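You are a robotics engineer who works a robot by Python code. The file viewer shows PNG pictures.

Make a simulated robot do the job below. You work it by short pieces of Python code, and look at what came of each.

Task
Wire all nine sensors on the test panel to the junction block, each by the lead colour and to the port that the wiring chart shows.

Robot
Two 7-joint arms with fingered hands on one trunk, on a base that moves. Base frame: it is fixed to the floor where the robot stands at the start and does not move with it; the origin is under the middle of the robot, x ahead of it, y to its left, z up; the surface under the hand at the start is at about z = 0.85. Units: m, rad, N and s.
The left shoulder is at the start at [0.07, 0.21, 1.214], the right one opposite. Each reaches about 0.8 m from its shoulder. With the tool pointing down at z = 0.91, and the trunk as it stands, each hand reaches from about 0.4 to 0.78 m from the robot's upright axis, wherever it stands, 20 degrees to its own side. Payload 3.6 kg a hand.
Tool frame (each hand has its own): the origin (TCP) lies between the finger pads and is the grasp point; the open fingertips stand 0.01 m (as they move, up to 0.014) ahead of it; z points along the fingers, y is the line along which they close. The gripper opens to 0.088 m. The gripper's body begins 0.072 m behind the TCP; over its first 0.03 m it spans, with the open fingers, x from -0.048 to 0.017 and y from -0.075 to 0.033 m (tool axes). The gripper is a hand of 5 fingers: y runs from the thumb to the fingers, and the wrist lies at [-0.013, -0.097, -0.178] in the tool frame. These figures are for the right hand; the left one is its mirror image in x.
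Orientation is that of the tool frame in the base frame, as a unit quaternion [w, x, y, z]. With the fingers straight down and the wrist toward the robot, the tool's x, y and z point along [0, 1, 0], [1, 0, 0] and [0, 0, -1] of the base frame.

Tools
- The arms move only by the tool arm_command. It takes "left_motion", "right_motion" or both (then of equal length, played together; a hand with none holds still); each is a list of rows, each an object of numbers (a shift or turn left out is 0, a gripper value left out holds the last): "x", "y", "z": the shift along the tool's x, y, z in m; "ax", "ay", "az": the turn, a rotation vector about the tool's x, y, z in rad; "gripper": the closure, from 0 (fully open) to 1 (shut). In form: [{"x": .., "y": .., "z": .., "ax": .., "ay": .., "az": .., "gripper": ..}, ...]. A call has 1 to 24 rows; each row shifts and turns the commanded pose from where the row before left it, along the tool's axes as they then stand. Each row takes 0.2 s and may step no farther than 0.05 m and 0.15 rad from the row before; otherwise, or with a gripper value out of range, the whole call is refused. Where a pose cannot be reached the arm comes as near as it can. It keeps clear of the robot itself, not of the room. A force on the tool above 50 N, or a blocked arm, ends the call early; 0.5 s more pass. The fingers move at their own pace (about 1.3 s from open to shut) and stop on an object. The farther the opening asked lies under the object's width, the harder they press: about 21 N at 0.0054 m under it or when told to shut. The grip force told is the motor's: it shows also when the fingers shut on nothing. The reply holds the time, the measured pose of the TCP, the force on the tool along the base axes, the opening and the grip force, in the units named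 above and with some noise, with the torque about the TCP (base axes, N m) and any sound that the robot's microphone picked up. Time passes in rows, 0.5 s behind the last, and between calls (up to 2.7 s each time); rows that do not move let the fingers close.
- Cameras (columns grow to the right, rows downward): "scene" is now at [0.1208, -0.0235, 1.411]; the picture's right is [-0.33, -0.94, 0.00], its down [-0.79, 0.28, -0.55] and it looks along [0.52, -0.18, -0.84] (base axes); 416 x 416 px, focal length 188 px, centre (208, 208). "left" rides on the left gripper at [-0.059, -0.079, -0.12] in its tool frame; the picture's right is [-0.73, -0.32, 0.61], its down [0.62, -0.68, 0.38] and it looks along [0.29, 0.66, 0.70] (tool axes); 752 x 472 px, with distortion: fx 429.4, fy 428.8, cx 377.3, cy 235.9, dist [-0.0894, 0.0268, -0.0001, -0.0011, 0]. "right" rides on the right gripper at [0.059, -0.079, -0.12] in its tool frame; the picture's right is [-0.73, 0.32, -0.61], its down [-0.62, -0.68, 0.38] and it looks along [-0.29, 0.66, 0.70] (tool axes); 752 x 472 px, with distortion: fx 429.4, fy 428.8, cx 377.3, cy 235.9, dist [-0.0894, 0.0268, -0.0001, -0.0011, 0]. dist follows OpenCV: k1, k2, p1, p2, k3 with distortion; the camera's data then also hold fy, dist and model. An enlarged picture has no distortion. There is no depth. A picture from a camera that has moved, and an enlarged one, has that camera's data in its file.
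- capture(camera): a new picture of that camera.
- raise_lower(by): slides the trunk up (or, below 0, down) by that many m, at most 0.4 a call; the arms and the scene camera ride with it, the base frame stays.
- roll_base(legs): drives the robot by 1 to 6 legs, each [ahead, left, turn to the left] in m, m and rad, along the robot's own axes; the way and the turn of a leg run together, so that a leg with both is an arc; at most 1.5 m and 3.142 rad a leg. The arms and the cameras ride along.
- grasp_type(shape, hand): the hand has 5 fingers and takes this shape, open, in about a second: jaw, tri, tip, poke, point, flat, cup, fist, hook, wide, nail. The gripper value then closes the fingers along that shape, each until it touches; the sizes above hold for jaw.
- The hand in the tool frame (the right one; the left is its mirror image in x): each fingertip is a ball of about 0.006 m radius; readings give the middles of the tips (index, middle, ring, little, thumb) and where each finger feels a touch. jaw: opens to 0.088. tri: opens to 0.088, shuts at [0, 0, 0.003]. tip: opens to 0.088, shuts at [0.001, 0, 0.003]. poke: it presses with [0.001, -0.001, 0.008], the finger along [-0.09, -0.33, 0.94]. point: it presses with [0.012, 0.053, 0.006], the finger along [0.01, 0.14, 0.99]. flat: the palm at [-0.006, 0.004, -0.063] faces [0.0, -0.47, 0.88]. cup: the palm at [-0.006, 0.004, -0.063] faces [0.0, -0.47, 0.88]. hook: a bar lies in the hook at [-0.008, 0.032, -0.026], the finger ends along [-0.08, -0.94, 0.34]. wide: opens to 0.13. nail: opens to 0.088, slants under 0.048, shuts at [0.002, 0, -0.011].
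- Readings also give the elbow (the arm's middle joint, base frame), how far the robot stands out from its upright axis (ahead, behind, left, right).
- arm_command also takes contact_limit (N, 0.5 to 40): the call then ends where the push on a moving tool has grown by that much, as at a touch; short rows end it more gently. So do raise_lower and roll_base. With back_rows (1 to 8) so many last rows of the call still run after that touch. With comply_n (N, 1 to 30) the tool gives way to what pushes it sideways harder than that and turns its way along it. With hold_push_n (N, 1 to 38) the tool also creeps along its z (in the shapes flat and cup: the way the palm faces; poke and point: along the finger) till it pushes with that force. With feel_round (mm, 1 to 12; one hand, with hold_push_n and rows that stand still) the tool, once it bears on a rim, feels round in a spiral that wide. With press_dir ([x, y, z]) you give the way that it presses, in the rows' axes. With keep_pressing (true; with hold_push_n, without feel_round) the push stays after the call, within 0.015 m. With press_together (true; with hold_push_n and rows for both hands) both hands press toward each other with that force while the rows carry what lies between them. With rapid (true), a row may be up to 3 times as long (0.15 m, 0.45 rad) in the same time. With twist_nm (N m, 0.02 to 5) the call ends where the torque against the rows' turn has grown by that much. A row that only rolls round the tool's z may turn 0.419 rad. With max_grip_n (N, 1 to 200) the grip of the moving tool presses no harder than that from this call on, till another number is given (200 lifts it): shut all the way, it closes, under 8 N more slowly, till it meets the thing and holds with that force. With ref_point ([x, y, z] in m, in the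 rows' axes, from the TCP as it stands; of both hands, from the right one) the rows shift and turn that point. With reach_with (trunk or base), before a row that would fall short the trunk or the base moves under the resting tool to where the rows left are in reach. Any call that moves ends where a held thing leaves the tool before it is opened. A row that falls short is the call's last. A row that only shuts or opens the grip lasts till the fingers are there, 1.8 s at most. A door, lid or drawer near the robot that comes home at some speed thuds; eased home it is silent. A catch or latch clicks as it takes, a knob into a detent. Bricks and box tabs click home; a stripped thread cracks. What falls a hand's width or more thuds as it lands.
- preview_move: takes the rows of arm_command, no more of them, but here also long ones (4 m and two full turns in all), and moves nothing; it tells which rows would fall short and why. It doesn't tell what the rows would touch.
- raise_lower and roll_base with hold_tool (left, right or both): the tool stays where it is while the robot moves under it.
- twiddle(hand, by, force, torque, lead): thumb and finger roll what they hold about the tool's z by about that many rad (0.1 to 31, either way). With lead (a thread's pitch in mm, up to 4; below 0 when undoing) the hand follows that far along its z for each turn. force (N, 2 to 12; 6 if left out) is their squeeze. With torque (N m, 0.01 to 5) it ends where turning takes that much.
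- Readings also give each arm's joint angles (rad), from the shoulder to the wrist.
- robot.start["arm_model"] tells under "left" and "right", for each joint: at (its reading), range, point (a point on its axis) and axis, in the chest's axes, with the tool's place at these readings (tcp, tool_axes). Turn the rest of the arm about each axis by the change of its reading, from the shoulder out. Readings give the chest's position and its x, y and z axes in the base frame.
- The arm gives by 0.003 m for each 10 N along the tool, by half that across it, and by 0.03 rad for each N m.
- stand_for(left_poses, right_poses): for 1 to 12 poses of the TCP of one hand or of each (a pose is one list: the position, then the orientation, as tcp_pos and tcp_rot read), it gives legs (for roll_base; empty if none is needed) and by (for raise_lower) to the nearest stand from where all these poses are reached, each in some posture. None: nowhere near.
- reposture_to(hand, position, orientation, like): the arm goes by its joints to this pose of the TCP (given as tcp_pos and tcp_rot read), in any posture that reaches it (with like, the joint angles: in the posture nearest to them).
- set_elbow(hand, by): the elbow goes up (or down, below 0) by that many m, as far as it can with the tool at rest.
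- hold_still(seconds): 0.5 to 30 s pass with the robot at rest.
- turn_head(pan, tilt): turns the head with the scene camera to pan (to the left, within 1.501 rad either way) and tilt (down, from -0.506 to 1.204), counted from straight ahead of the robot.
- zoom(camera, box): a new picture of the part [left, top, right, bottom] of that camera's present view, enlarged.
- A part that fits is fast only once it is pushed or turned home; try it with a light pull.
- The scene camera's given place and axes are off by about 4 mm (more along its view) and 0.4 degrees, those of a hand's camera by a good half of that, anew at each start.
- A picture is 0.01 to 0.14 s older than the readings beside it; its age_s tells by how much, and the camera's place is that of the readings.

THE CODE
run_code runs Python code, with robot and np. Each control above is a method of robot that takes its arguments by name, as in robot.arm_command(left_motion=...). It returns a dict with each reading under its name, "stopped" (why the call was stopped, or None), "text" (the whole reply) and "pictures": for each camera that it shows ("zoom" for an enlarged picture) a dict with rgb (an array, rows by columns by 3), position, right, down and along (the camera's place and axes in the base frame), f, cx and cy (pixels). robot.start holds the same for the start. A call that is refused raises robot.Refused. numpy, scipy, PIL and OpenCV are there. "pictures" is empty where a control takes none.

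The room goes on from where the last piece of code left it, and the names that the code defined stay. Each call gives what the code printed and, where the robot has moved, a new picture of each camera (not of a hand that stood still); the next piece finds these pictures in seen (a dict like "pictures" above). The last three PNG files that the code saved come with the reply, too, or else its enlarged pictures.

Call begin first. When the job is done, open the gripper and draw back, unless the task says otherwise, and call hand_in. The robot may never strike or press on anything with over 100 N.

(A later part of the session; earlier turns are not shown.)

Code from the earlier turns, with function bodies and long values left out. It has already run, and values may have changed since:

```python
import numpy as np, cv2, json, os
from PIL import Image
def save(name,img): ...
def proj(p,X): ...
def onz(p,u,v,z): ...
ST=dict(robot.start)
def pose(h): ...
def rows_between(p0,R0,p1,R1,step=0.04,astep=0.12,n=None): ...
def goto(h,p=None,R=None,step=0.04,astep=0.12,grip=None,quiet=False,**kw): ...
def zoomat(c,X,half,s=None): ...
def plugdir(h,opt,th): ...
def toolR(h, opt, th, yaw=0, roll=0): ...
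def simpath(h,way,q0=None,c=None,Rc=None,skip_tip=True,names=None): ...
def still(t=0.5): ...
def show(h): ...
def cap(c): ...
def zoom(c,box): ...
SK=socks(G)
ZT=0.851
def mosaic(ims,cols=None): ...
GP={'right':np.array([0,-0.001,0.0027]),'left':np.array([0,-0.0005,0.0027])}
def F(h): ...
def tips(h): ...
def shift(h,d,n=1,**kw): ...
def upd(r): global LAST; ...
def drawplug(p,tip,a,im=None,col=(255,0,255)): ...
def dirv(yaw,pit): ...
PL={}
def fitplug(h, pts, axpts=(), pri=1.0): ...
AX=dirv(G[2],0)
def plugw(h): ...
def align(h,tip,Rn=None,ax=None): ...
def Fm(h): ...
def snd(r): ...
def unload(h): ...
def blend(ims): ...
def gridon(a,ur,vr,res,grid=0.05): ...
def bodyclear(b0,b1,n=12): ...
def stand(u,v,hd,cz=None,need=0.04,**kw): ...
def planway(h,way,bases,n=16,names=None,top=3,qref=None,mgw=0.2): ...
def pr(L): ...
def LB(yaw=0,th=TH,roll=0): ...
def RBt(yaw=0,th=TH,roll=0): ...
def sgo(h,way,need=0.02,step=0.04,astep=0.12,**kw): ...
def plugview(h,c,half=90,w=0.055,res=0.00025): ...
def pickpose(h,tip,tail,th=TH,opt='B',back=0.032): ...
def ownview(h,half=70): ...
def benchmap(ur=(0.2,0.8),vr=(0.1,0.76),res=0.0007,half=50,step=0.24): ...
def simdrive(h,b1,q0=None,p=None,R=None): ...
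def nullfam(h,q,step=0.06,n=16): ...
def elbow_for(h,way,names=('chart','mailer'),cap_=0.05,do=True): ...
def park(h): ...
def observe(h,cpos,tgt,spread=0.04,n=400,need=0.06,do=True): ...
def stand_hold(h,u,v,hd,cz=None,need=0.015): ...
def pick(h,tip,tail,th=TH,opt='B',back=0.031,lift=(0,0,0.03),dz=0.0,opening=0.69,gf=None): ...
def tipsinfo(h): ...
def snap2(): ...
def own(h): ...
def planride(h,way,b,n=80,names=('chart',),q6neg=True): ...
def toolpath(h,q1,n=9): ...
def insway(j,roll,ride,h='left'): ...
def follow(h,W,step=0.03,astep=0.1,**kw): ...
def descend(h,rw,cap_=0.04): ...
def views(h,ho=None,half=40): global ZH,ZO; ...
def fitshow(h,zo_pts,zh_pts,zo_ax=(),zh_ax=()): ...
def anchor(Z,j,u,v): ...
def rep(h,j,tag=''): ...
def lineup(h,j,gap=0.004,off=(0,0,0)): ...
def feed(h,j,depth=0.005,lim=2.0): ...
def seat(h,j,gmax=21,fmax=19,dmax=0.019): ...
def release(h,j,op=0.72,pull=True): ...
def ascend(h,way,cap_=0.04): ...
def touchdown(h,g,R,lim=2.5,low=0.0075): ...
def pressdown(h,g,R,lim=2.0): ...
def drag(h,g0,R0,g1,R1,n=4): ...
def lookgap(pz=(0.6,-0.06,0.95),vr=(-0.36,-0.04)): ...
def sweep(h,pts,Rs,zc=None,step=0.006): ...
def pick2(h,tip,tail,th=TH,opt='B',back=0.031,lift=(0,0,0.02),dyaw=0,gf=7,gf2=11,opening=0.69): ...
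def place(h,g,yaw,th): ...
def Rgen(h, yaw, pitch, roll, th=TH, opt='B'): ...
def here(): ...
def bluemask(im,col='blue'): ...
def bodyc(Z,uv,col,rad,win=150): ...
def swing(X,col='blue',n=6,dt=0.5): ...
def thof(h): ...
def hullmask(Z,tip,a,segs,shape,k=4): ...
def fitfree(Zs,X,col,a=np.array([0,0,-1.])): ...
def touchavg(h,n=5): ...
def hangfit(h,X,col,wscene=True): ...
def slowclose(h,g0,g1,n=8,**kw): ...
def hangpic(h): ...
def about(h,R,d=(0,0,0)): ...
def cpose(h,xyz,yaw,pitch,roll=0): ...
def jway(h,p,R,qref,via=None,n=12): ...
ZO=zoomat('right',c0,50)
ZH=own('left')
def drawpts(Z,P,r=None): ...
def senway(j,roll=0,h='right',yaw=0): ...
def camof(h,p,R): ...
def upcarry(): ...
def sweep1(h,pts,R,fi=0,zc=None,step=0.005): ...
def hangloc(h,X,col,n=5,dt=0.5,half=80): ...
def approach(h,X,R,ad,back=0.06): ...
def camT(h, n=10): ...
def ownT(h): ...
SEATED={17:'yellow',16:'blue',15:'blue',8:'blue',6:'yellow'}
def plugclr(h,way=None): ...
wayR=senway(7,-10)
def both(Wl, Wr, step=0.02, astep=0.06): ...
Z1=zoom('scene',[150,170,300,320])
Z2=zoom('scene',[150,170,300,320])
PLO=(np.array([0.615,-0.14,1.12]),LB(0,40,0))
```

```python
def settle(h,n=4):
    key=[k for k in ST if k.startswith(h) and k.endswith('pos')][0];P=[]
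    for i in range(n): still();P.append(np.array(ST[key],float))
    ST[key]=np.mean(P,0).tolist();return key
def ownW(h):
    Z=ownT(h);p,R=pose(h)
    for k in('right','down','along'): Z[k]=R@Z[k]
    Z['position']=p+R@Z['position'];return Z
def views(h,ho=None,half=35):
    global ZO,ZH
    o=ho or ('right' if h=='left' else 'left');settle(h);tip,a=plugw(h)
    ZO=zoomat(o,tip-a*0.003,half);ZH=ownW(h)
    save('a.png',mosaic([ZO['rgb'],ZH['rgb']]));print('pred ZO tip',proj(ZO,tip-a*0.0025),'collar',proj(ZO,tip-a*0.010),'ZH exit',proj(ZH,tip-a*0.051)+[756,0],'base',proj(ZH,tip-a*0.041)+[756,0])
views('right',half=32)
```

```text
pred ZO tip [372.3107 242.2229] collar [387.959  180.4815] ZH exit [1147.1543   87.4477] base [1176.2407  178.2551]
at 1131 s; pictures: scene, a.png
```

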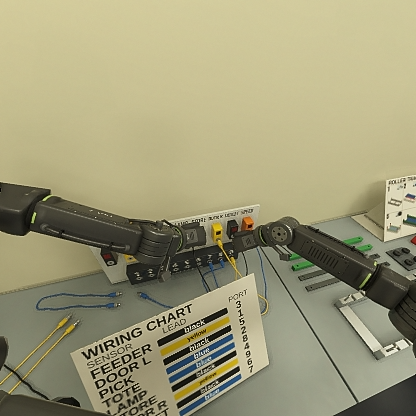

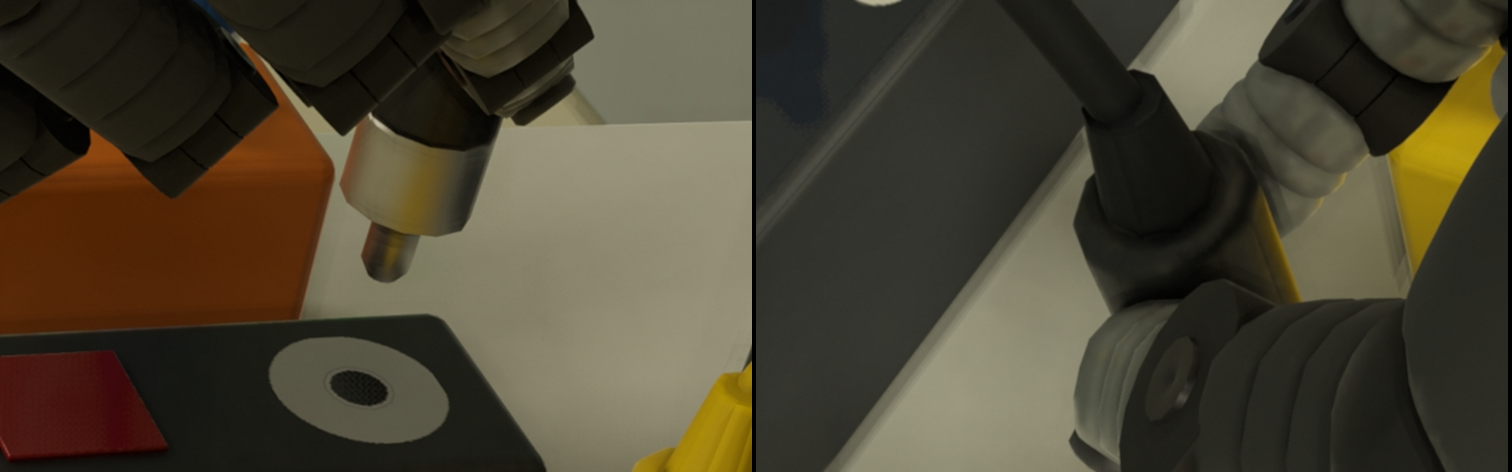

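```python
def tryin(h,j,sock,zo,zh,ho=None):
    o=ho or ('right' if h=='left' else 'left')
    anchor(ZO,j,*sock);fitshow(h,zo,zh);thof(h);A=np.array(Image.open('a.png'))
    lineup(h,j);Z1=zoomat(o,SK[j]-AX*0.008,30)
    feed(h,j,depth=0.004,lim=2.5);Z2=zoomat(o,SK[j]-AX*0.008,30)
    save('a.png',A);save('b.png',mosaic([Z1['rgb'],Z2['rgb']]))
tryin('right',7,(359,388),[(385,261,0.0025),(403,203,0.010)],[(1121,97,0.051),(1164,203,0.041)])
```

```text
anchor px [7.3304 4.0249] mm [0.8167 0.4484]
tip [ 0.6633 -0.3103  1.0239] yaw 1.4 pitch 0.8 grip behind tip 0.0321 off [-0.0001  0.0017  0.0012] cost 3.6 tool (array([-0.0247, -0.0004,  0.0245]), array([-0.7805,  0.017 ,  0.6249]))
theta_eff 38.7, side 1.0
lined tip-sock [-3.8 -0.2  0. ] yaw -0.4 pit 0.2 F [0.3 0.1 0.1] w 0.0084 gf 10.2
fed tip-sock [3.7 0.4 0.2] yaw -0.4 pit 0.2 F [-1.8 -0.  -0.1] w 0.0096 gf 9.7
at 1136 s; pictures: scene, right, a.png, b.png
```

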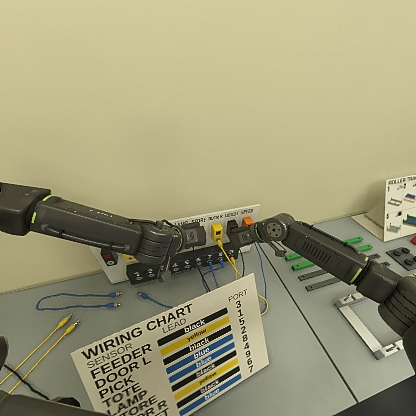

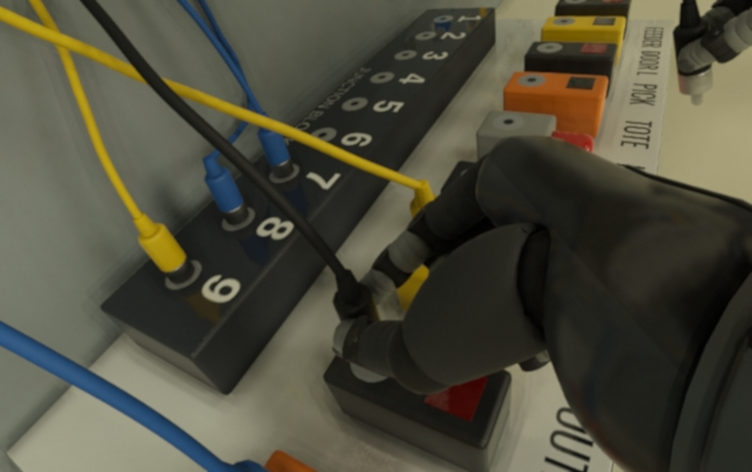

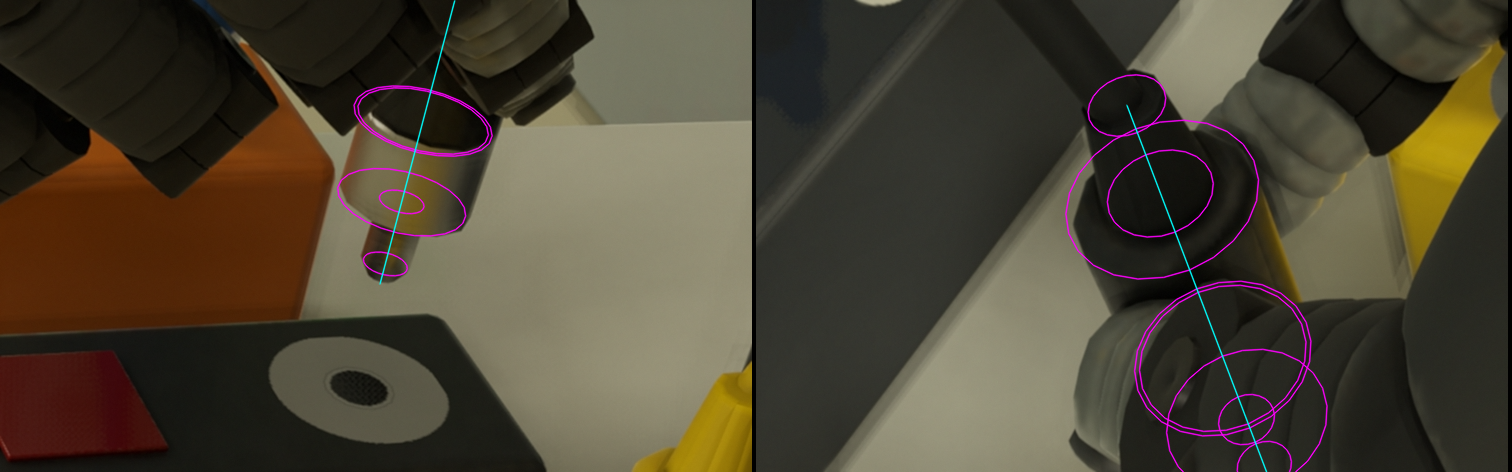

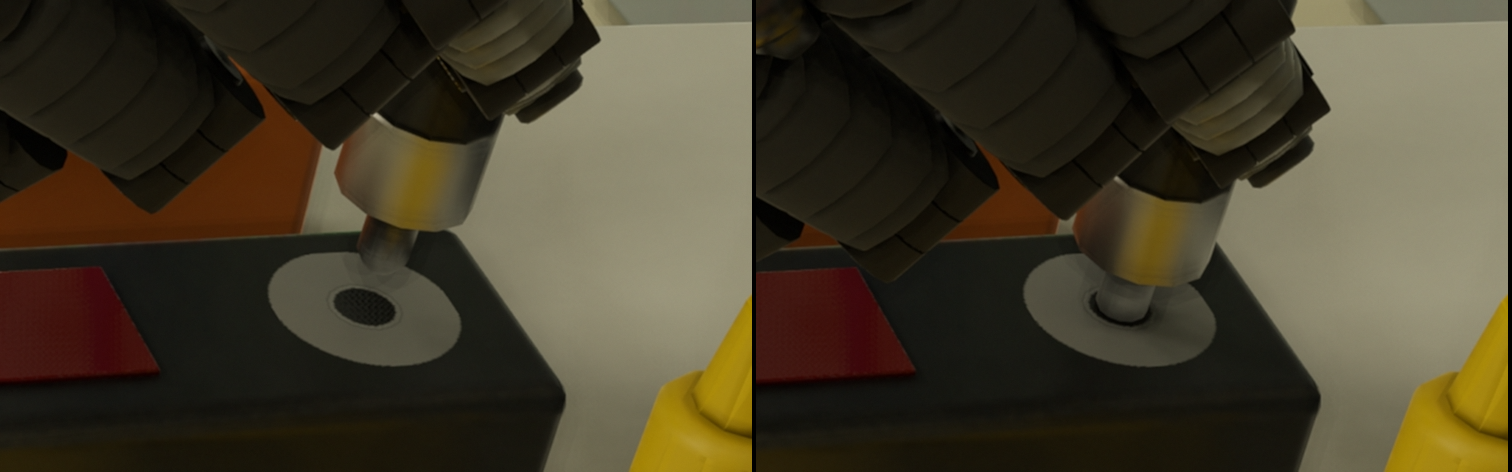

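```python
ok=seat('right',7);print(ok)
if ok:
    release('right',7);SEATED[7]='black'
    sgo('right',[(SK[7]+[-0.07,-0.01,0.09],toolR('right','B',40,0,-10))],step=0.02)
Z2=zoomat('left',SK[7]-AX*0.015,50);save('a.png',mosaic([Z2['rgb'],drawplug(ownT('left'),*PL['left'])]));tipsinfo('left')
```

```text
[] tip-sock [4.9 0.2 1. ] yaw -0.3 pit 0.1 F [-3.5  0.4 -0.4] w 0.0085 gf 20.9
[] tip-sock [ 5.4 -0.5  1.3] yaw -0.3 pit 0.1 F [-4.9  1.2 -0.4] w 0.0086 gf 21.0
[] tip-sock [ 6.8 -0.7  1.1] yaw -0.2 pit 0.1 F [-6.2  1.1 -0.4] w 0.0086 gf 20.9
[] tip-sock [ 7.  -0.4 -0. ] yaw -0.4 pit 0.1 F [-8.   0.9 -0.2] w 0.0085 gf 20.9
[] tip-sock [8.1 0.2 2.4] yaw -0.4 pit 0.1 F [-9.8  1.3 -0. ] w 0.0085 gf 21.2
[] tip-sock [11.   0.2  0.2] yaw -0.4 pit 0.0 F [-11.3   1.3   0.1] w 0.0085 gf 20.8
['heard: snap'] tip-sock [12.7 -1.6  1.4] yaw -0.2 pit 0.1 F [-9.1  0.5  0. ] w 0.0085 gf 21.2
True
pull tip-sock [10.2 -0.2  1.2] yaw -0.5 pit 0.2 F [ 4.5 -2.3  0.3] w 0.0081 gf 21.5
HOLDS
[]
right at [ 0.6042 -0.3182  1.1142] err 0.0014 0.005 F [-0.0684  0.5342  0.5   ] elbow [ 0.2308 -0.5176  1.247 ]
   q [ 1.175  0.695 -1.225  1.744  1.468 -0.934 -1.367] clr {}
w 0.0084 gf 7.2 idx [ 0.6163 -0.1485  1.1162] th [ 0.6159 -0.1281  1.1177] touch [array([ 0.6162, -0.1463,  1.1165]), array([ 0.617 , -0.1327,  1.1168])] F [ 0.1 -0.  -0.1]
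at 1153 s; pictures: scene, right, a.png
```

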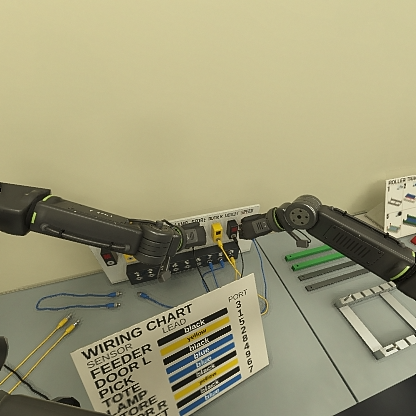

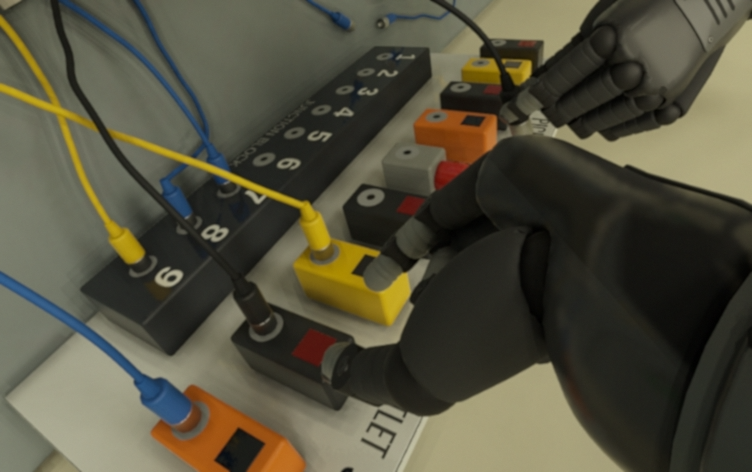

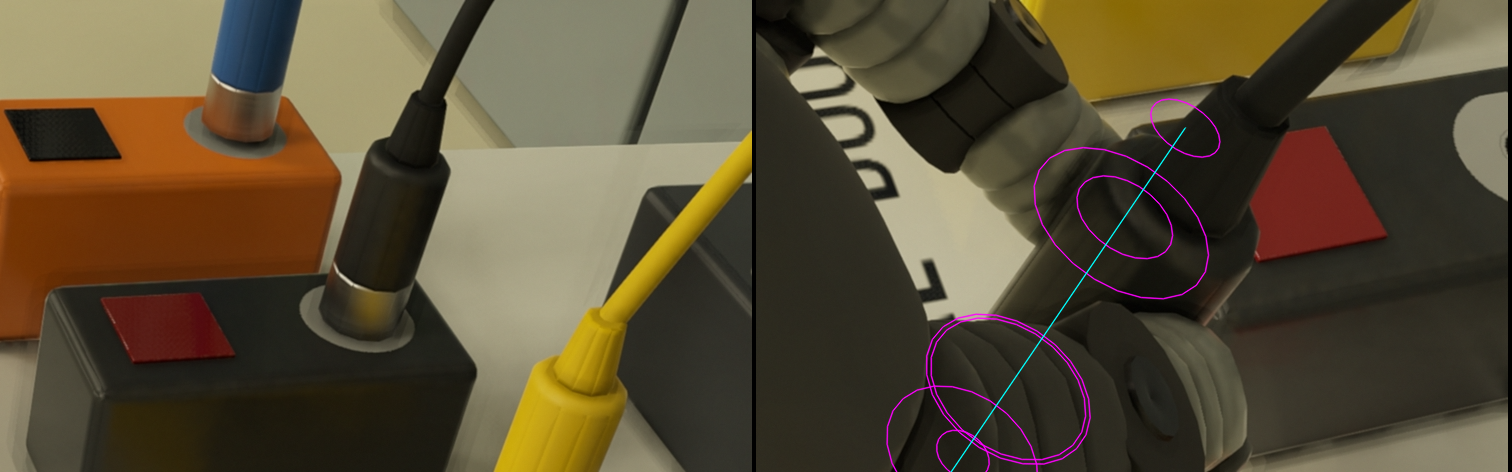

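```python
way=insway(14,-22,(np.array([0.615,-0.145,1.06]),LB(-10,40,-12)))
rw=way[::-1];print(plugclr('left',way))
for i in range(3):
    d,ok=elbow_for('left',rw[i:3],cap_=0.04)
    assert ok and d>0.015
    sgo('left',[rw[i]],need=0.012,step=0.015,astep=0.06)
still(3);tipsinfo('left')
views('left',half=45)
```

```text
{15: (0.019, 0)}
elbow: now d 0.032 mg 0.27 ok True; best dz 0.000 d 0.032 mg 0.27 ok True
left at [ 0.6151 -0.1438  1.0596] err 0.0013 0.007 F [ 0.0486 -0.0874 -0.1   ] elbow [0.5424 0.2632 1.3065]
   q [ 1.499  0.965 -2.051  2.168 -0.079 -0.543  0.761] clr {'chart': (0.039, 31), 'sens': (0.052, 17)}
elbow: now d 0.033 mg 0.43 ok True; best dz 0.009 d 0.037 mg 0.43 ok True
   want [ 1.5529  0.9475 -2.1158  2.168  -0.1223 -0.5467  0.8324] got [ 1.546  0.951 -2.105  2.168 -0.117 -0.545  0.822]
left at [ 0.6296 -0.1552  0.9574] err 0.0035 0.004 F [-0.2234 -0.0099 -0.1   ] elbow [0.5261 0.2449 1.2246]
   q [ 1.07   0.874 -1.826  1.836 -0.599 -0.358  1.054] clr {'chart': (0.066, 13), 'sens': (0.036, 24), 'block': (0.034, 17)}
elbow: now d 0.037 mg 0.74 ok True; best dz 0.007 d 0.042 mg 0.74 ok True
   want [ 1.1172  0.8651 -1.8879  1.836  -0.6456 -0.3773  1.1295] got [ 1.108  0.869 -1.874  1.84  -0.628 -0.375  1.107]
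left at [ 0.6313 -0.169   0.9069] err 0.0007 0.002 F [-0.4855 -0.1558 -0.7   ] elbow [0.5053 0.221  1.17  ]
   q [ 0.84   0.74  -1.716  1.669 -0.869 -0.569  1.328] clr {'bench': (0.044, 17), 'chart': (0.043, 11), 'plate': (0.05, 31), 'sens': (0.052, 24), 'block': (0.033, 24)}
w 0.0080 gf 7.2 idx [ 0.6318 -0.1778  0.906 ] th [ 0.6321 -0.1587  0.8984] touch [array([ 0.6319, -0.1746,  0.9055]), array([ 0.6318, -0.1636,  0.9002])] F [-0. -0. -0.]
pred ZO tip [383.3774 242.1635] collar [357.6515 205.8435] ZH exit [1184.9024  127.2539] base [1124.4595  216.0854]
at 1165 s; pictures: scene, left, a.png
```

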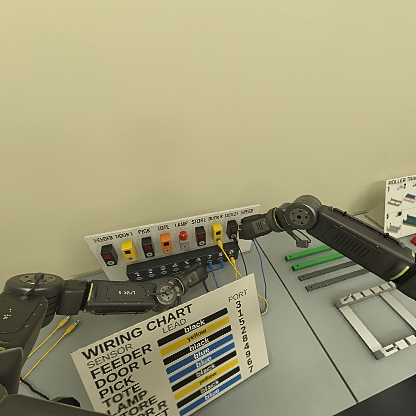

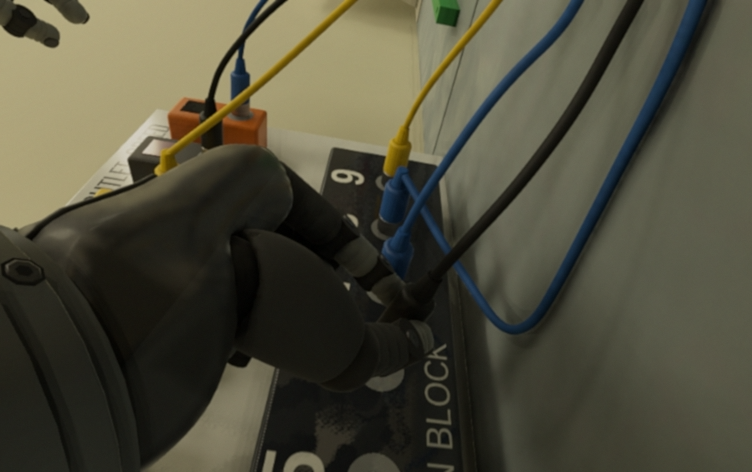

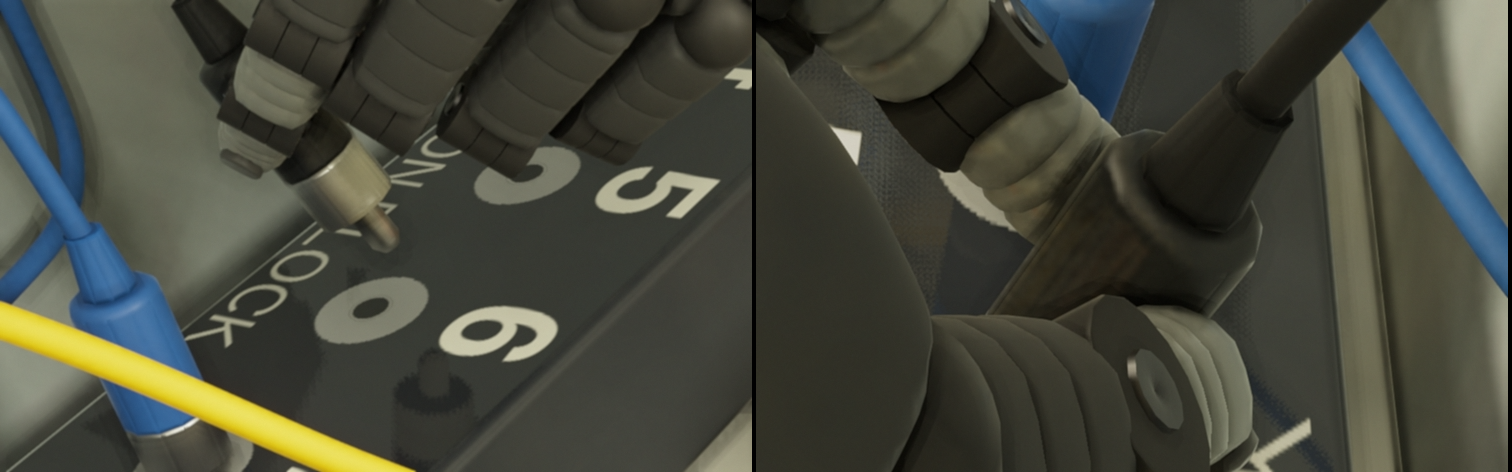

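```python
anchor(ZO,14,371,309)
fitshow('left',[(383,237,0.0025),(357,198,0.010),(322,160,0.0195)],[(1260,98,0.051),(1190,205,0.041)]);thof('left')
```

```text
anchor px [2.8132 7.6898] mm [0.5143 1.4059]
tip [ 0.6606 -0.1646  0.9123] yaw 11.4 pitch 20.5 grip behind tip 0.0308 off [-0.0008  0.0016  0.0013] cost 10.9 tool (array([ 0.0268, -0.002 ,  0.0137]), array([ 0.9564, -0.0401,  0.2894]))
theta_eff 16.8, side -2.3
at 1165 s; pictures: a.png
```

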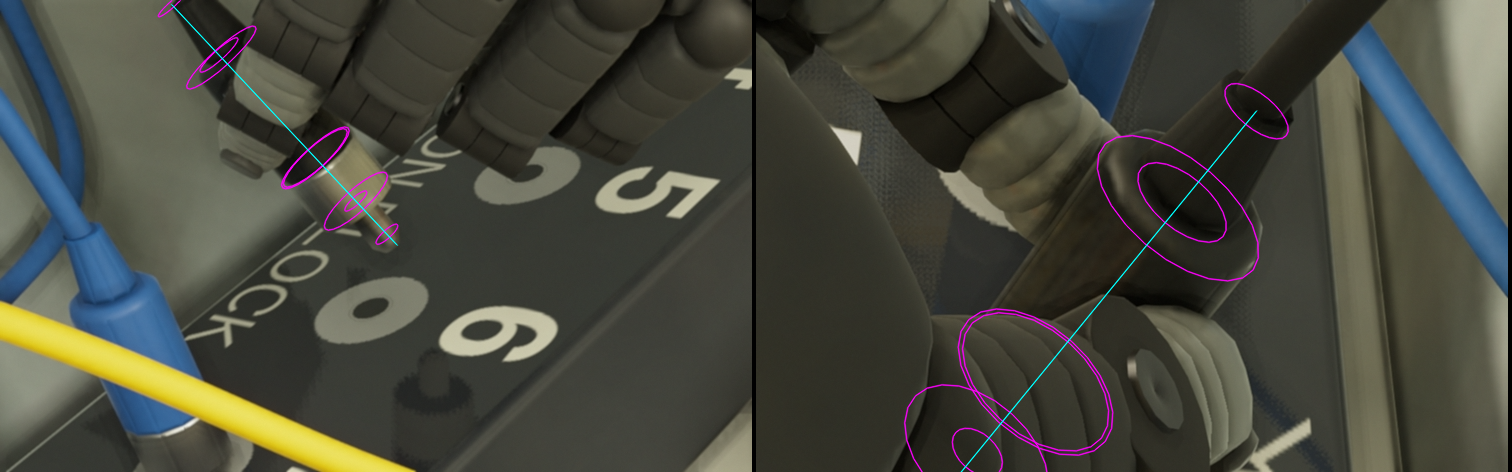

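```python
g=np.array([0.622,-0.108]);Rt=LB(0,44,-6)
pt=np.r_[g,ZT+0.0068]-Rt@GP['left']
w=[(np.array([0.622,-0.14,0.915]),LB(0,42,-15)),(pt+[0,0,0.035],Rt),(pt,Rt)]
d,ok=elbow_for('left',w,cap_=0.04);print(simpath('left',w))
Zr=zoomat('right',[0.61,-0.11,ZT],70);save('b.png',drawpts(Zr,[np.r_[g,ZT],np.r_[g+[0.03,0],ZT],np.r_[g-[0.02,0],ZT]]))
if ok and d>0.015:
    sgo('left',w[:2],need=0.012,step=0.012,astep=0.05);still();tipsinfo('left')
save('a.png',mosaic([drawplug(ownT('left'),*PL['left']),cap('right')['rgb']]))
```

```text
elbow: now d 0.038 mg 0.66 ok True; best dz 0.017 d 0.041 mg 0.52 ok True
   want [ 0.9571  0.7197 -1.8808  1.669  -0.8736 -0.6429  1.4323] got [ 0.932  0.726 -1.845  1.67  -0.874 -0.627  1.41 ]
{'err': np.float64(0.0), 'mg': 0.55, 'cl': {'bench': 0.025, 'chart': 0.04, 'plate': 0.021, 'sens': 0.053, 'block': 0.041}, 'q': array([ 0.9614,  0.7377, -2.0001,  1.6867, -0.6464, -0.7264,  1.1067]), 'mincl': 0.021}
left at [ 0.6227 -0.139   0.9162] err 0.0017 0.004 F [0.4468 0.0198 0.1   ] elbow [0.5241 0.2276 1.2011]
left at [ 0.62   -0.1081  0.8926] err 0.0022 0.005 F [-0.2135 -0.2333 -0.3   ] elbow [0.526  0.228  1.2082]
   q [ 1.054  0.799 -2.026  1.827 -0.541 -0.752  1.023] clr {'bench': (0.034, 17), 'chart': (0.041, 12), 'plate': (0.054, 31), 'block': (0.047, 17)}
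w 0.0084 gf 7.4 idx [ 0.6206 -0.1166  0.8897] th [ 0.62   -0.0972  0.8885] touch [array([ 0.6207, -0.1136,  0.89  ]), array([ 0.6205, -0.1006,  0.8885])] F [ 0.1  0.3 -0.1]
at 1169 s; pictures: scene, left, b.png, a.png
```

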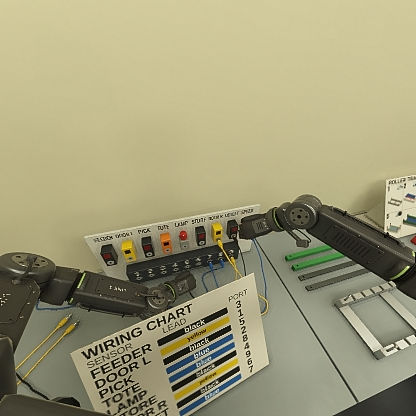

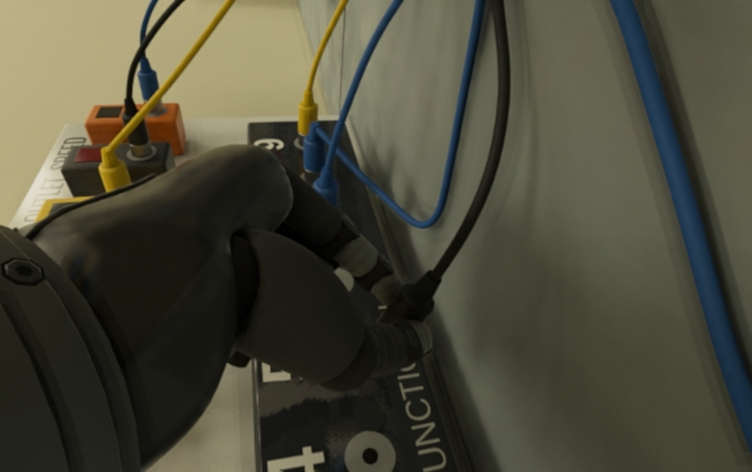

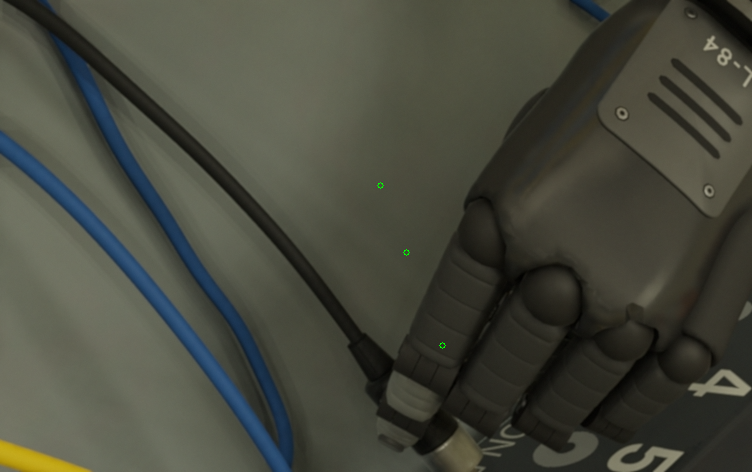

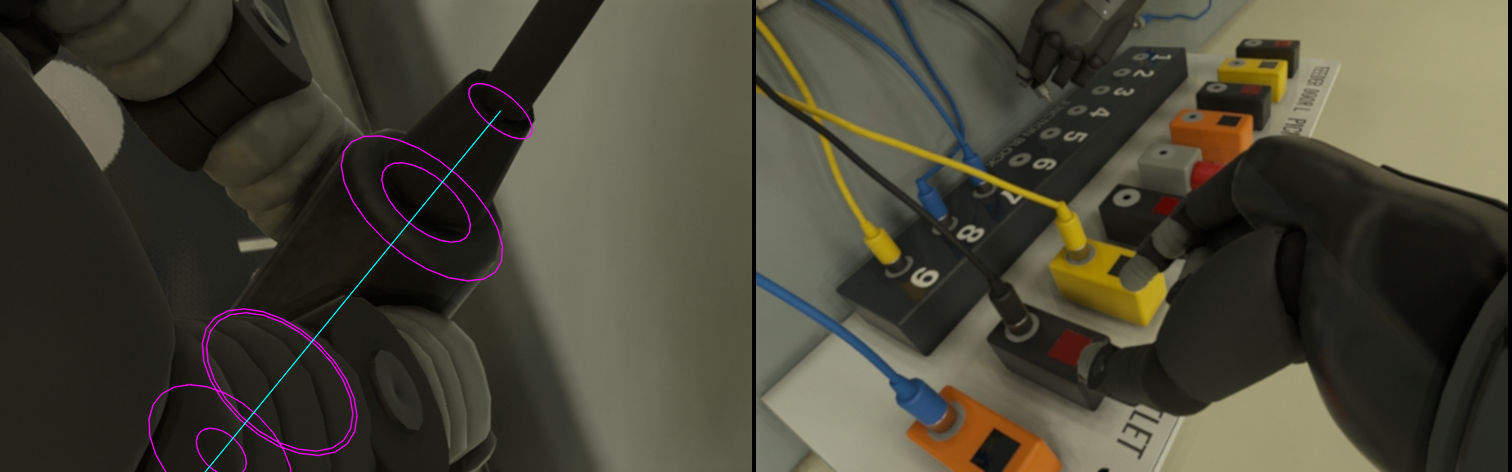

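```python
low=touchdown('left',g,Rt,lim=2.0);print(low);still(1)
Z1=ownT('left')
shift('left',[0,0,0.02],n=5);still(1);tipsinfo('left')
Z2=ownT('left');nom=(GP['left']+plugdir('left','B',40)*0.031,plugdir('left','B',40))
save('a.png',mosaic([drawplug(Z1,*nom),drawplug(Z2,*nom)]))
```

```text
STOPPED: stopped in row 6 (left hand): the force on the tool changed by as much as was asked; the commanded pose now lies on the row's line, as far along as the tool got
w 0.0072 gf 7.4 idx [ 0.6233 -0.1154  0.8608] th [ 0.6228 -0.0942  0.8588] touch [array([ 0.6225, -0.1131,  0.8609]), array([ 0.6218, -0.0986,  0.8602])] F [-0.1 -0.2  0.4]
0.0077831227596462105
w 0.0065 gf 7.0 idx [ 0.6231 -0.115   0.882 ] th [ 0.6226 -0.0937  0.88  ] touch [array([ 0.6231, -0.111 ,  0.8819]), array([ 0.623 , -0.0978,  0.881 ])] F [ 0.2  0.1 -0.1]
at 1178 s; pictures: scene, left, a.png
```

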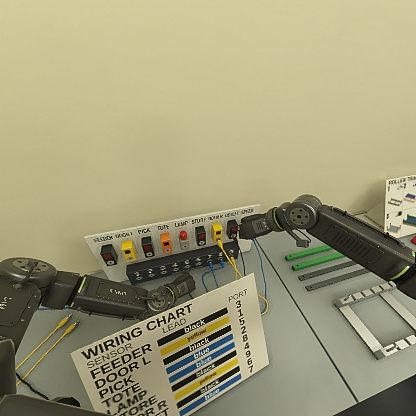

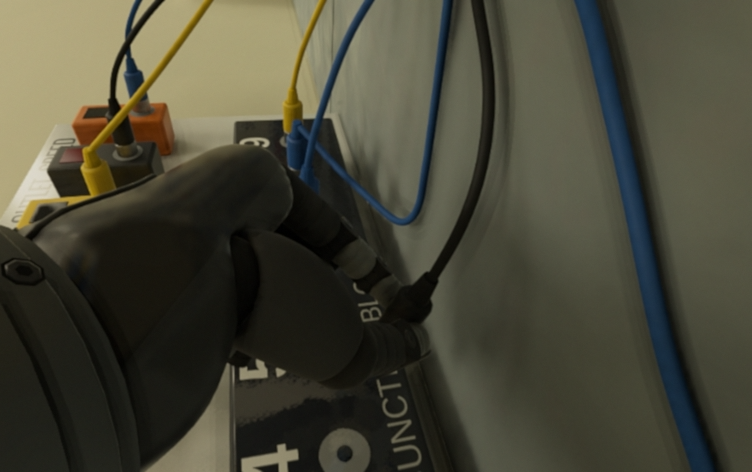

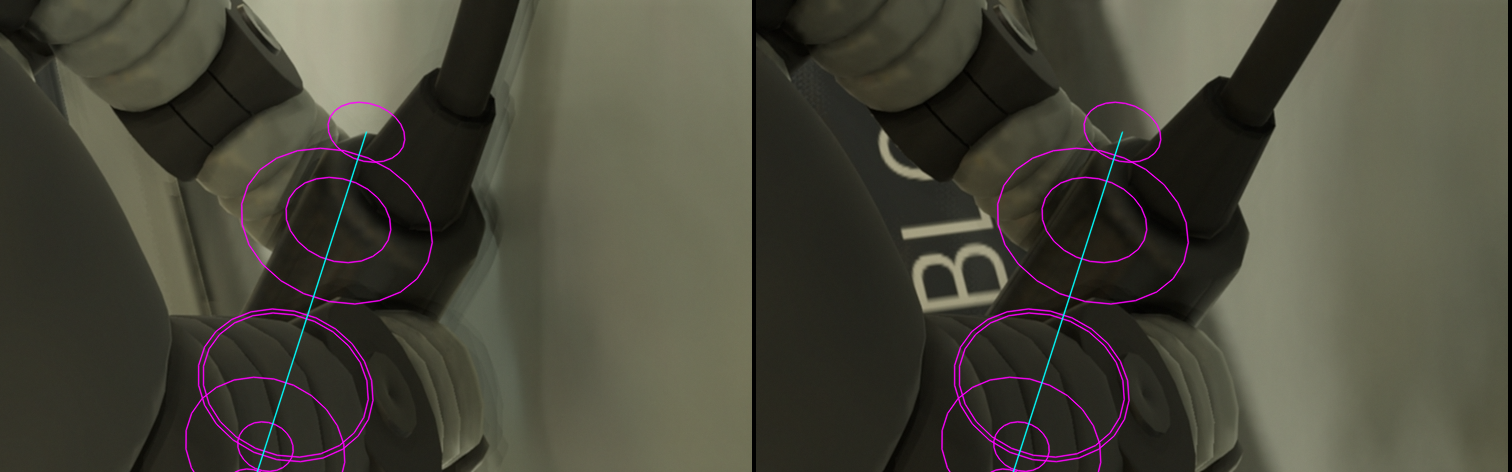

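```python
Rt=LB(0,42,0);pt=np.r_[g,ZT+0.0068]-Rt@GP['left']
d,ok=elbow_for('left',[(pt+[0,0,0.02],Rt),(pt,Rt)],cap_=0.04);assert ok and d>0.015
low=touchdown('left',g,Rt,lim=2.5);print(low)
slowclose('left',0.84,0.76,n=3);still(1);tipsinfo('left')
low=tips('left')[[0,4],2].min()-ZT
shift('left',[0,0,-0.006],n=8,contact_limit=2.5);still();tipsinfo('left')
Z1=ownT('left');Zr=zoomat('right',np.r_[g,ZT+0.007],35)
save('a.png',mosaic([drawplug(Z1,*nom),Zr['rgb']]))
```

```text
elbow: now d 0.039 mg 0.52 ok True; best dz 0.008 d 0.041 mg 0.44 ok True
STOPPED: stopped in row 8 (left hand): the force on the tool changed by as much as was asked; the commanded pose now lies on the row's line, as far along as the tool got
w 0.0073 gf 7.6 idx [ 0.6222 -0.1148  0.8588] th [ 0.6201 -0.0946  0.8604] touch [array([ 0.6213, -0.1127,  0.8602]), array([ 0.6216, -0.0997,  0.8592])] F [0.2 0.1 1.2]
0.007756063541805136
w 0.0197 gf 0.0 idx [ 0.6226 -0.1244  0.8601] th [ 0.6221 -0.0901  0.8603] touch [None, None] F [ 0.1 -0.4 -0.1]
STOPPED: stopped in row 6 (left hand): the force on the tool changed by as much as was asked; the commanded pose now lies on the row's line, as far along as the tool got
w 0.0192 gf 0.1 idx [ 0.6223 -0.1249  0.8578] th [ 0.6216 -0.0904  0.8579] touch [None, None] F [-0.4 -0.  -0.4]
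at 1188 s; pictures: scene, left, a.png
```

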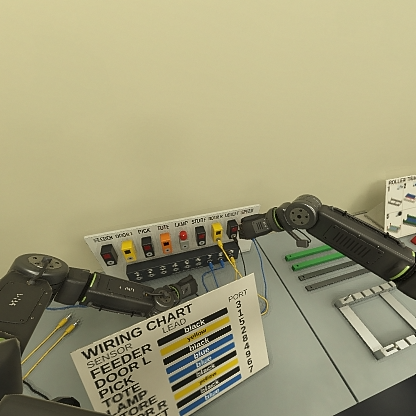

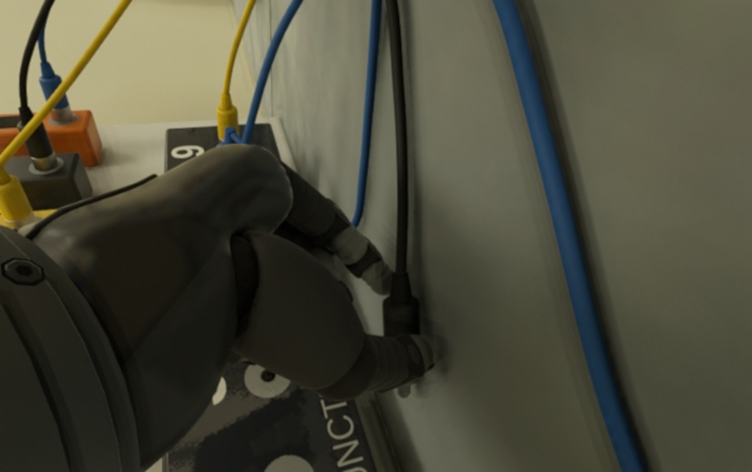

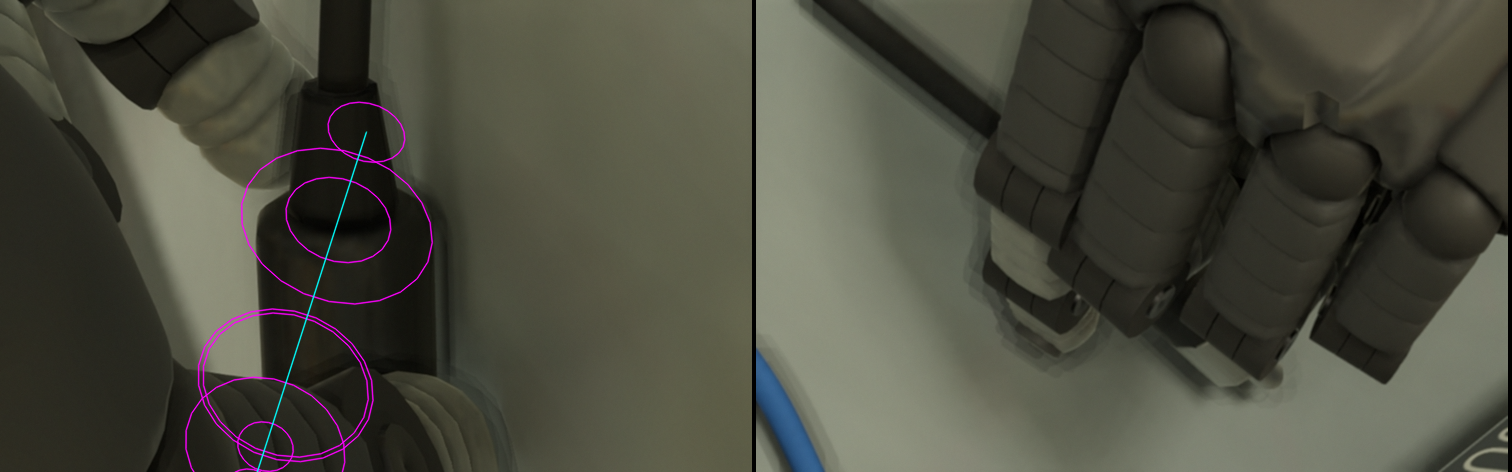

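```python
settle('left');Z=ownW('left')
e=onz(Z,340,85,ZT+0.0072);b_=onz(Z,348,228,ZT+0.0072);print(e,b_,np.degrees(np.arctan2(*(b_-e)[1::-1])),np.linalg.norm(b_-e))
L_=cap('left');print(onz(L_,405,391,ZT+0.0072),'pin');Zr=zoomat('right',np.r_[g,ZT+0.007],35)
save('a.png',mosaic([plugview('left',[0.625,-0.105,ZT+0.007],half=100,w=0.05),Zr['rgb']]));print(tips('left')[[0,4]])
```

```text
[ 0.6008 -0.1109  0.8582] [ 0.6099 -0.1048  0.8582] 33.74743819144717 0.01092878360961462
[ 0.6406 -0.0858  0.8582] pin
[[ 0.6223 -0.1249  0.8578]
 [ 0.6216 -0.0904  0.858 ]]
at 1190 s; pictures: scene, a.png
```

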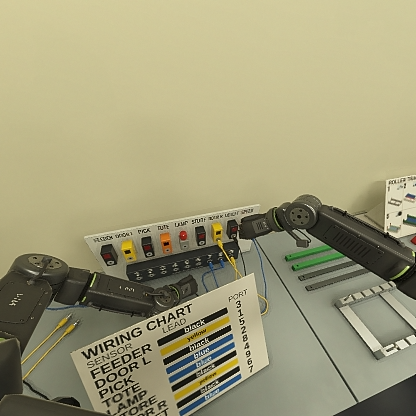

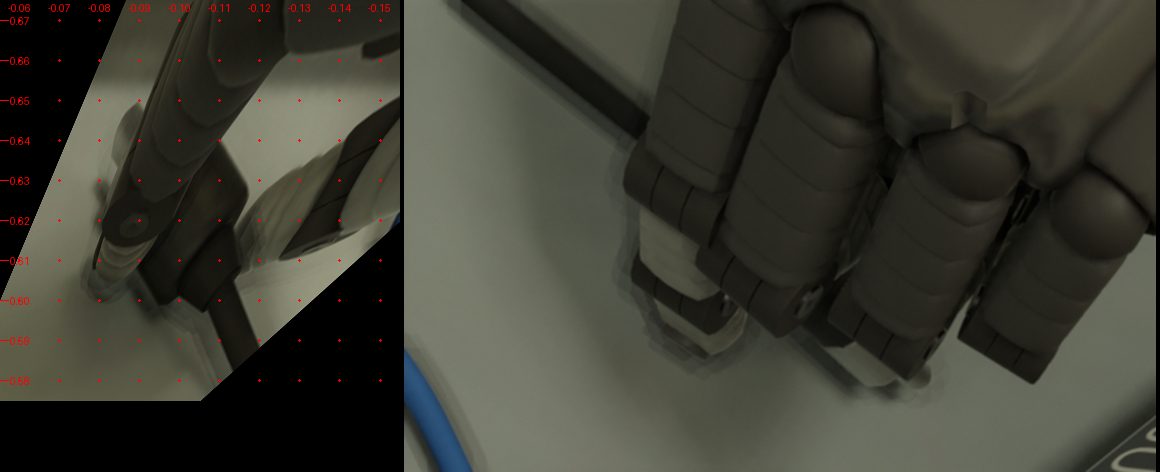

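```python
for px in[(344,85),(347,228),(349,370)]: print(onz(Z,*px,ZT+0.0072))
print('right cam pin',onz(Zr,925-404,377,ZT+0.0072))
for yaw in(15,25,32):
    for th in(42,35):
        Rt=LB(yaw,th,0);pt=np.r_[0.619,-0.103,ZT+0.0068]-Rt@GP['left'];print(yaw,th,elbow_for('left',[(pt+[0,0,0.003],Rt),(pt,Rt)],cap_=0.04,do=False),simpath('left',[(pt,Rt)])['cl'])
```

```text
[ 0.6002 -0.1104  0.8582]
[ 0.6101 -0.105   0.8582]
[ 0.6204 -0.0994  0.8582]
right cam pin [ 0.6518 -0.091   0.8582]
elbow: now d 0.028 mg 0.41 ok True; best dz 0.024 d 0.030 mg 0.32 ok True
15 42 (np.float64(0.02979948166353024), np.True_) {'bench': 0.031, 'chart': 0.029, 'plate': 0.034, 'block': 0.045}
elbow: now d 0.036 mg 0.53 ok True; best dz 0.016 d 0.039 mg 0.40 ok True
15 35 (np.float64(0.03862969192090255), np.True_) {'bench': 0.034, 'chart': 0.037, 'plate': 0.04, 'block': 0.038}
elbow: now d 0.022 mg 0.25 ok True; best dz 0.000 d 0.022 mg 0.25 ok True
25 42 (np.float64(0.021593482292451928), np.True_) {'bench': 0.031, 'chart': 0.022, 'plate': 0.034, 'block': 0.044}
elbow: now d 0.028 mg 0.36 ok True; best dz 0.024 d 0.030 mg 0.33 ok True
25 35 (np.float64(0.030149828838424618), np.True_) {'bench': 0.034, 'chart': 0.029, 'plate': 0.039, 'block': 0.037}
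elbow: now d 0.018 mg 0.14 ok True; best dz 0.000 d 0.018 mg 0.14 ok True
32 42 (np.float64(0.01797783486697805), np.True_) {'bench': 0.031, 'chart': 0.018, 'plate': 0.034, 'block': 0.042}
elbow: now d 0.024 mg 0.25 ok True; best dz 0.024 d 0.025 mg 0.25 ok True
32 35 (np.float64(0.025409894304435764), np.True_) {'bench': 0.034, 'chart': 0.024, 'plate': 0.038, 'block': 0.036}
at 1190 s; pictures: none, as the robot has not moved
```

```python
g=np.array([0.6205,-0.1035]);Rt=LB(16,42,0);pt=np.r_[g,ZT+0.0068]-Rt@GP['left']
elbow_for('left',[(pt+[0,0,0.003],Rt),(pt,Rt)],cap_=0.04)
goto('left',pt+[0,0,0.003],Rt,step=0.003,astep=0.04);shift('left',[0,0,-0.007],n=8,contact_limit=2.5);still();tipsinfo('left')
Z0=ownT('left')
upd(robot.arm_command(left_motion=[{'gripper':1.0},{},{},{}],max_grip_n=10));tipsinfo('left')
shift('left',[0,0,0.006],n=4);still();upd(robot.arm_command(left_motion=[{'gripper':1.0},{},{}],max_grip_n=16))
shift('left',[0,0,0.02],n=4);still();tipsinfo('left')
Z1=ownT('left');save('a.png',mosaic([drawplug(Z0,*nom),drawplug(Z1,*nom)]))
```

```text
elbow: now d 0.028 mg 0.40 ok True; best dz 0.024 d 0.030 mg 0.32 ok True
left at [ 0.6198 -0.1052  0.8633] err 0.0012 0.011 F [ 1.0782 -0.0866 -0.3   ] elbow [0.5228 0.1895 1.1798]
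STOPPED: stopped in row 7 (left hand): the force on the tool changed by as much as was asked; the commanded pose now lies on the row's line, as far along as the tool got
w 0.0204 gf 0.1 idx [ 0.6272 -0.1215  0.8553] th [ 0.6175 -0.088   0.856 ] touch [None, None] F [-0.3  0.1  0. ]
w 0.0080 gf 4.8 idx [ 0.6244 -0.1139  0.8555] th [ 0.6186 -0.0941  0.8573] touch [array([ 0.6236, -0.1129,  0.8528]), array([ 0.6191, -0.0974,  0.8564])] F [ 0.1 -0.1  1.5]
w 0.0078 gf 7.2 idx [ 0.6231 -0.112   0.8813] th [ 0.6169 -0.0924  0.8848] touch [array([ 0.6217, -0.1108,  0.8836]), array([ 0.6189, -0.0966,  0.8834])] F [ 0.  -0.  -0.2]
at 1200 s; pictures: scene, left, a.png
```

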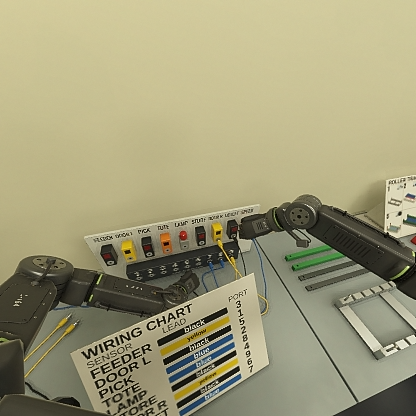

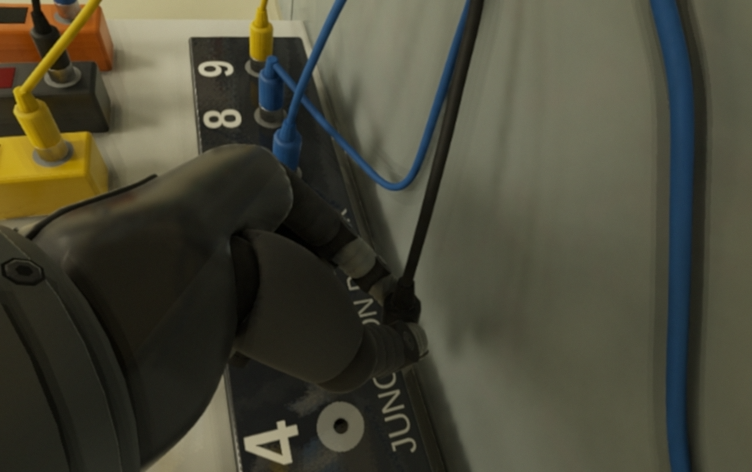

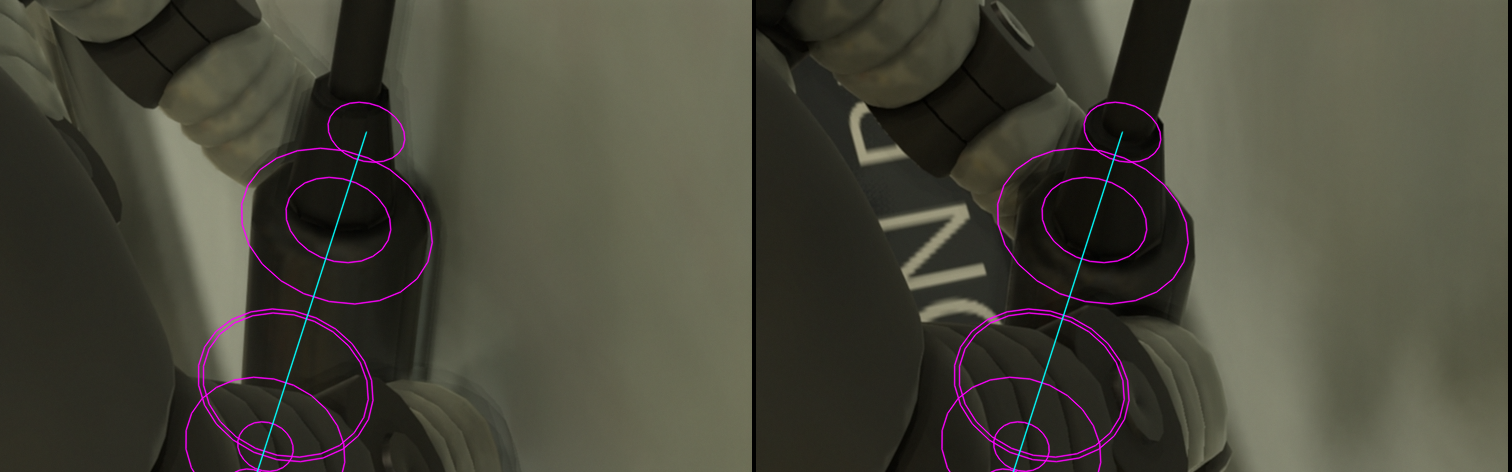

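```python
PL['left']=(GP['left']+plugdir('left','B',42)*0.031,plugdir('left','B',42))
w=[(np.array([0.622,-0.13,0.912]),LB(5,40,-12)),way[1]]
d,ok=elbow_for('left',w+[way[0]],cap_=0.04);assert ok and d>0.015
sgo('left',w,need=0.012,step=0.012,astep=0.05);tipsinfo('left')
views('left',half=38)
```

```text
elbow: now d 0.022 mg 0.47 ok True; best dz 0.000 d 0.022 mg 0.47 ok True
left at [ 0.6223 -0.1304  0.9106] err 0.0015 0.005 F [-0.5045 -0.7386 -0.6   ] elbow [0.5228 0.229  1.1958]
left at [ 0.6315 -0.1689  0.9063] err 0.0004 0.006 F [ 0.8936  0.0396 -0.9   ] elbow [0.5144 0.2132 1.1743]
   q [ 0.876  0.733 -1.766  1.676 -0.857 -0.599  1.349] clr {'bench': (0.044, 17), 'chart': (0.044, 11), 'plate': (0.05, 31), 'sens': (0.053, 24), 'block': (0.033, 24)}
w 0.0075 gf 7.4 idx [ 0.6331 -0.1782  0.9053] th [ 0.6327 -0.159   0.8996] touch [array([ 0.6317, -0.1753,  0.905 ]), array([ 0.633 , -0.1626,  0.9008])] F [ 0.  -0.  -0.2]
pred ZO tip [381.9135 241.9122] collar [364.5252 196.5891] ZH exit [1113.0547  132.8956] base [1089.6687  219.5168]
at 1205 s; pictures: scene, left, a.png
```

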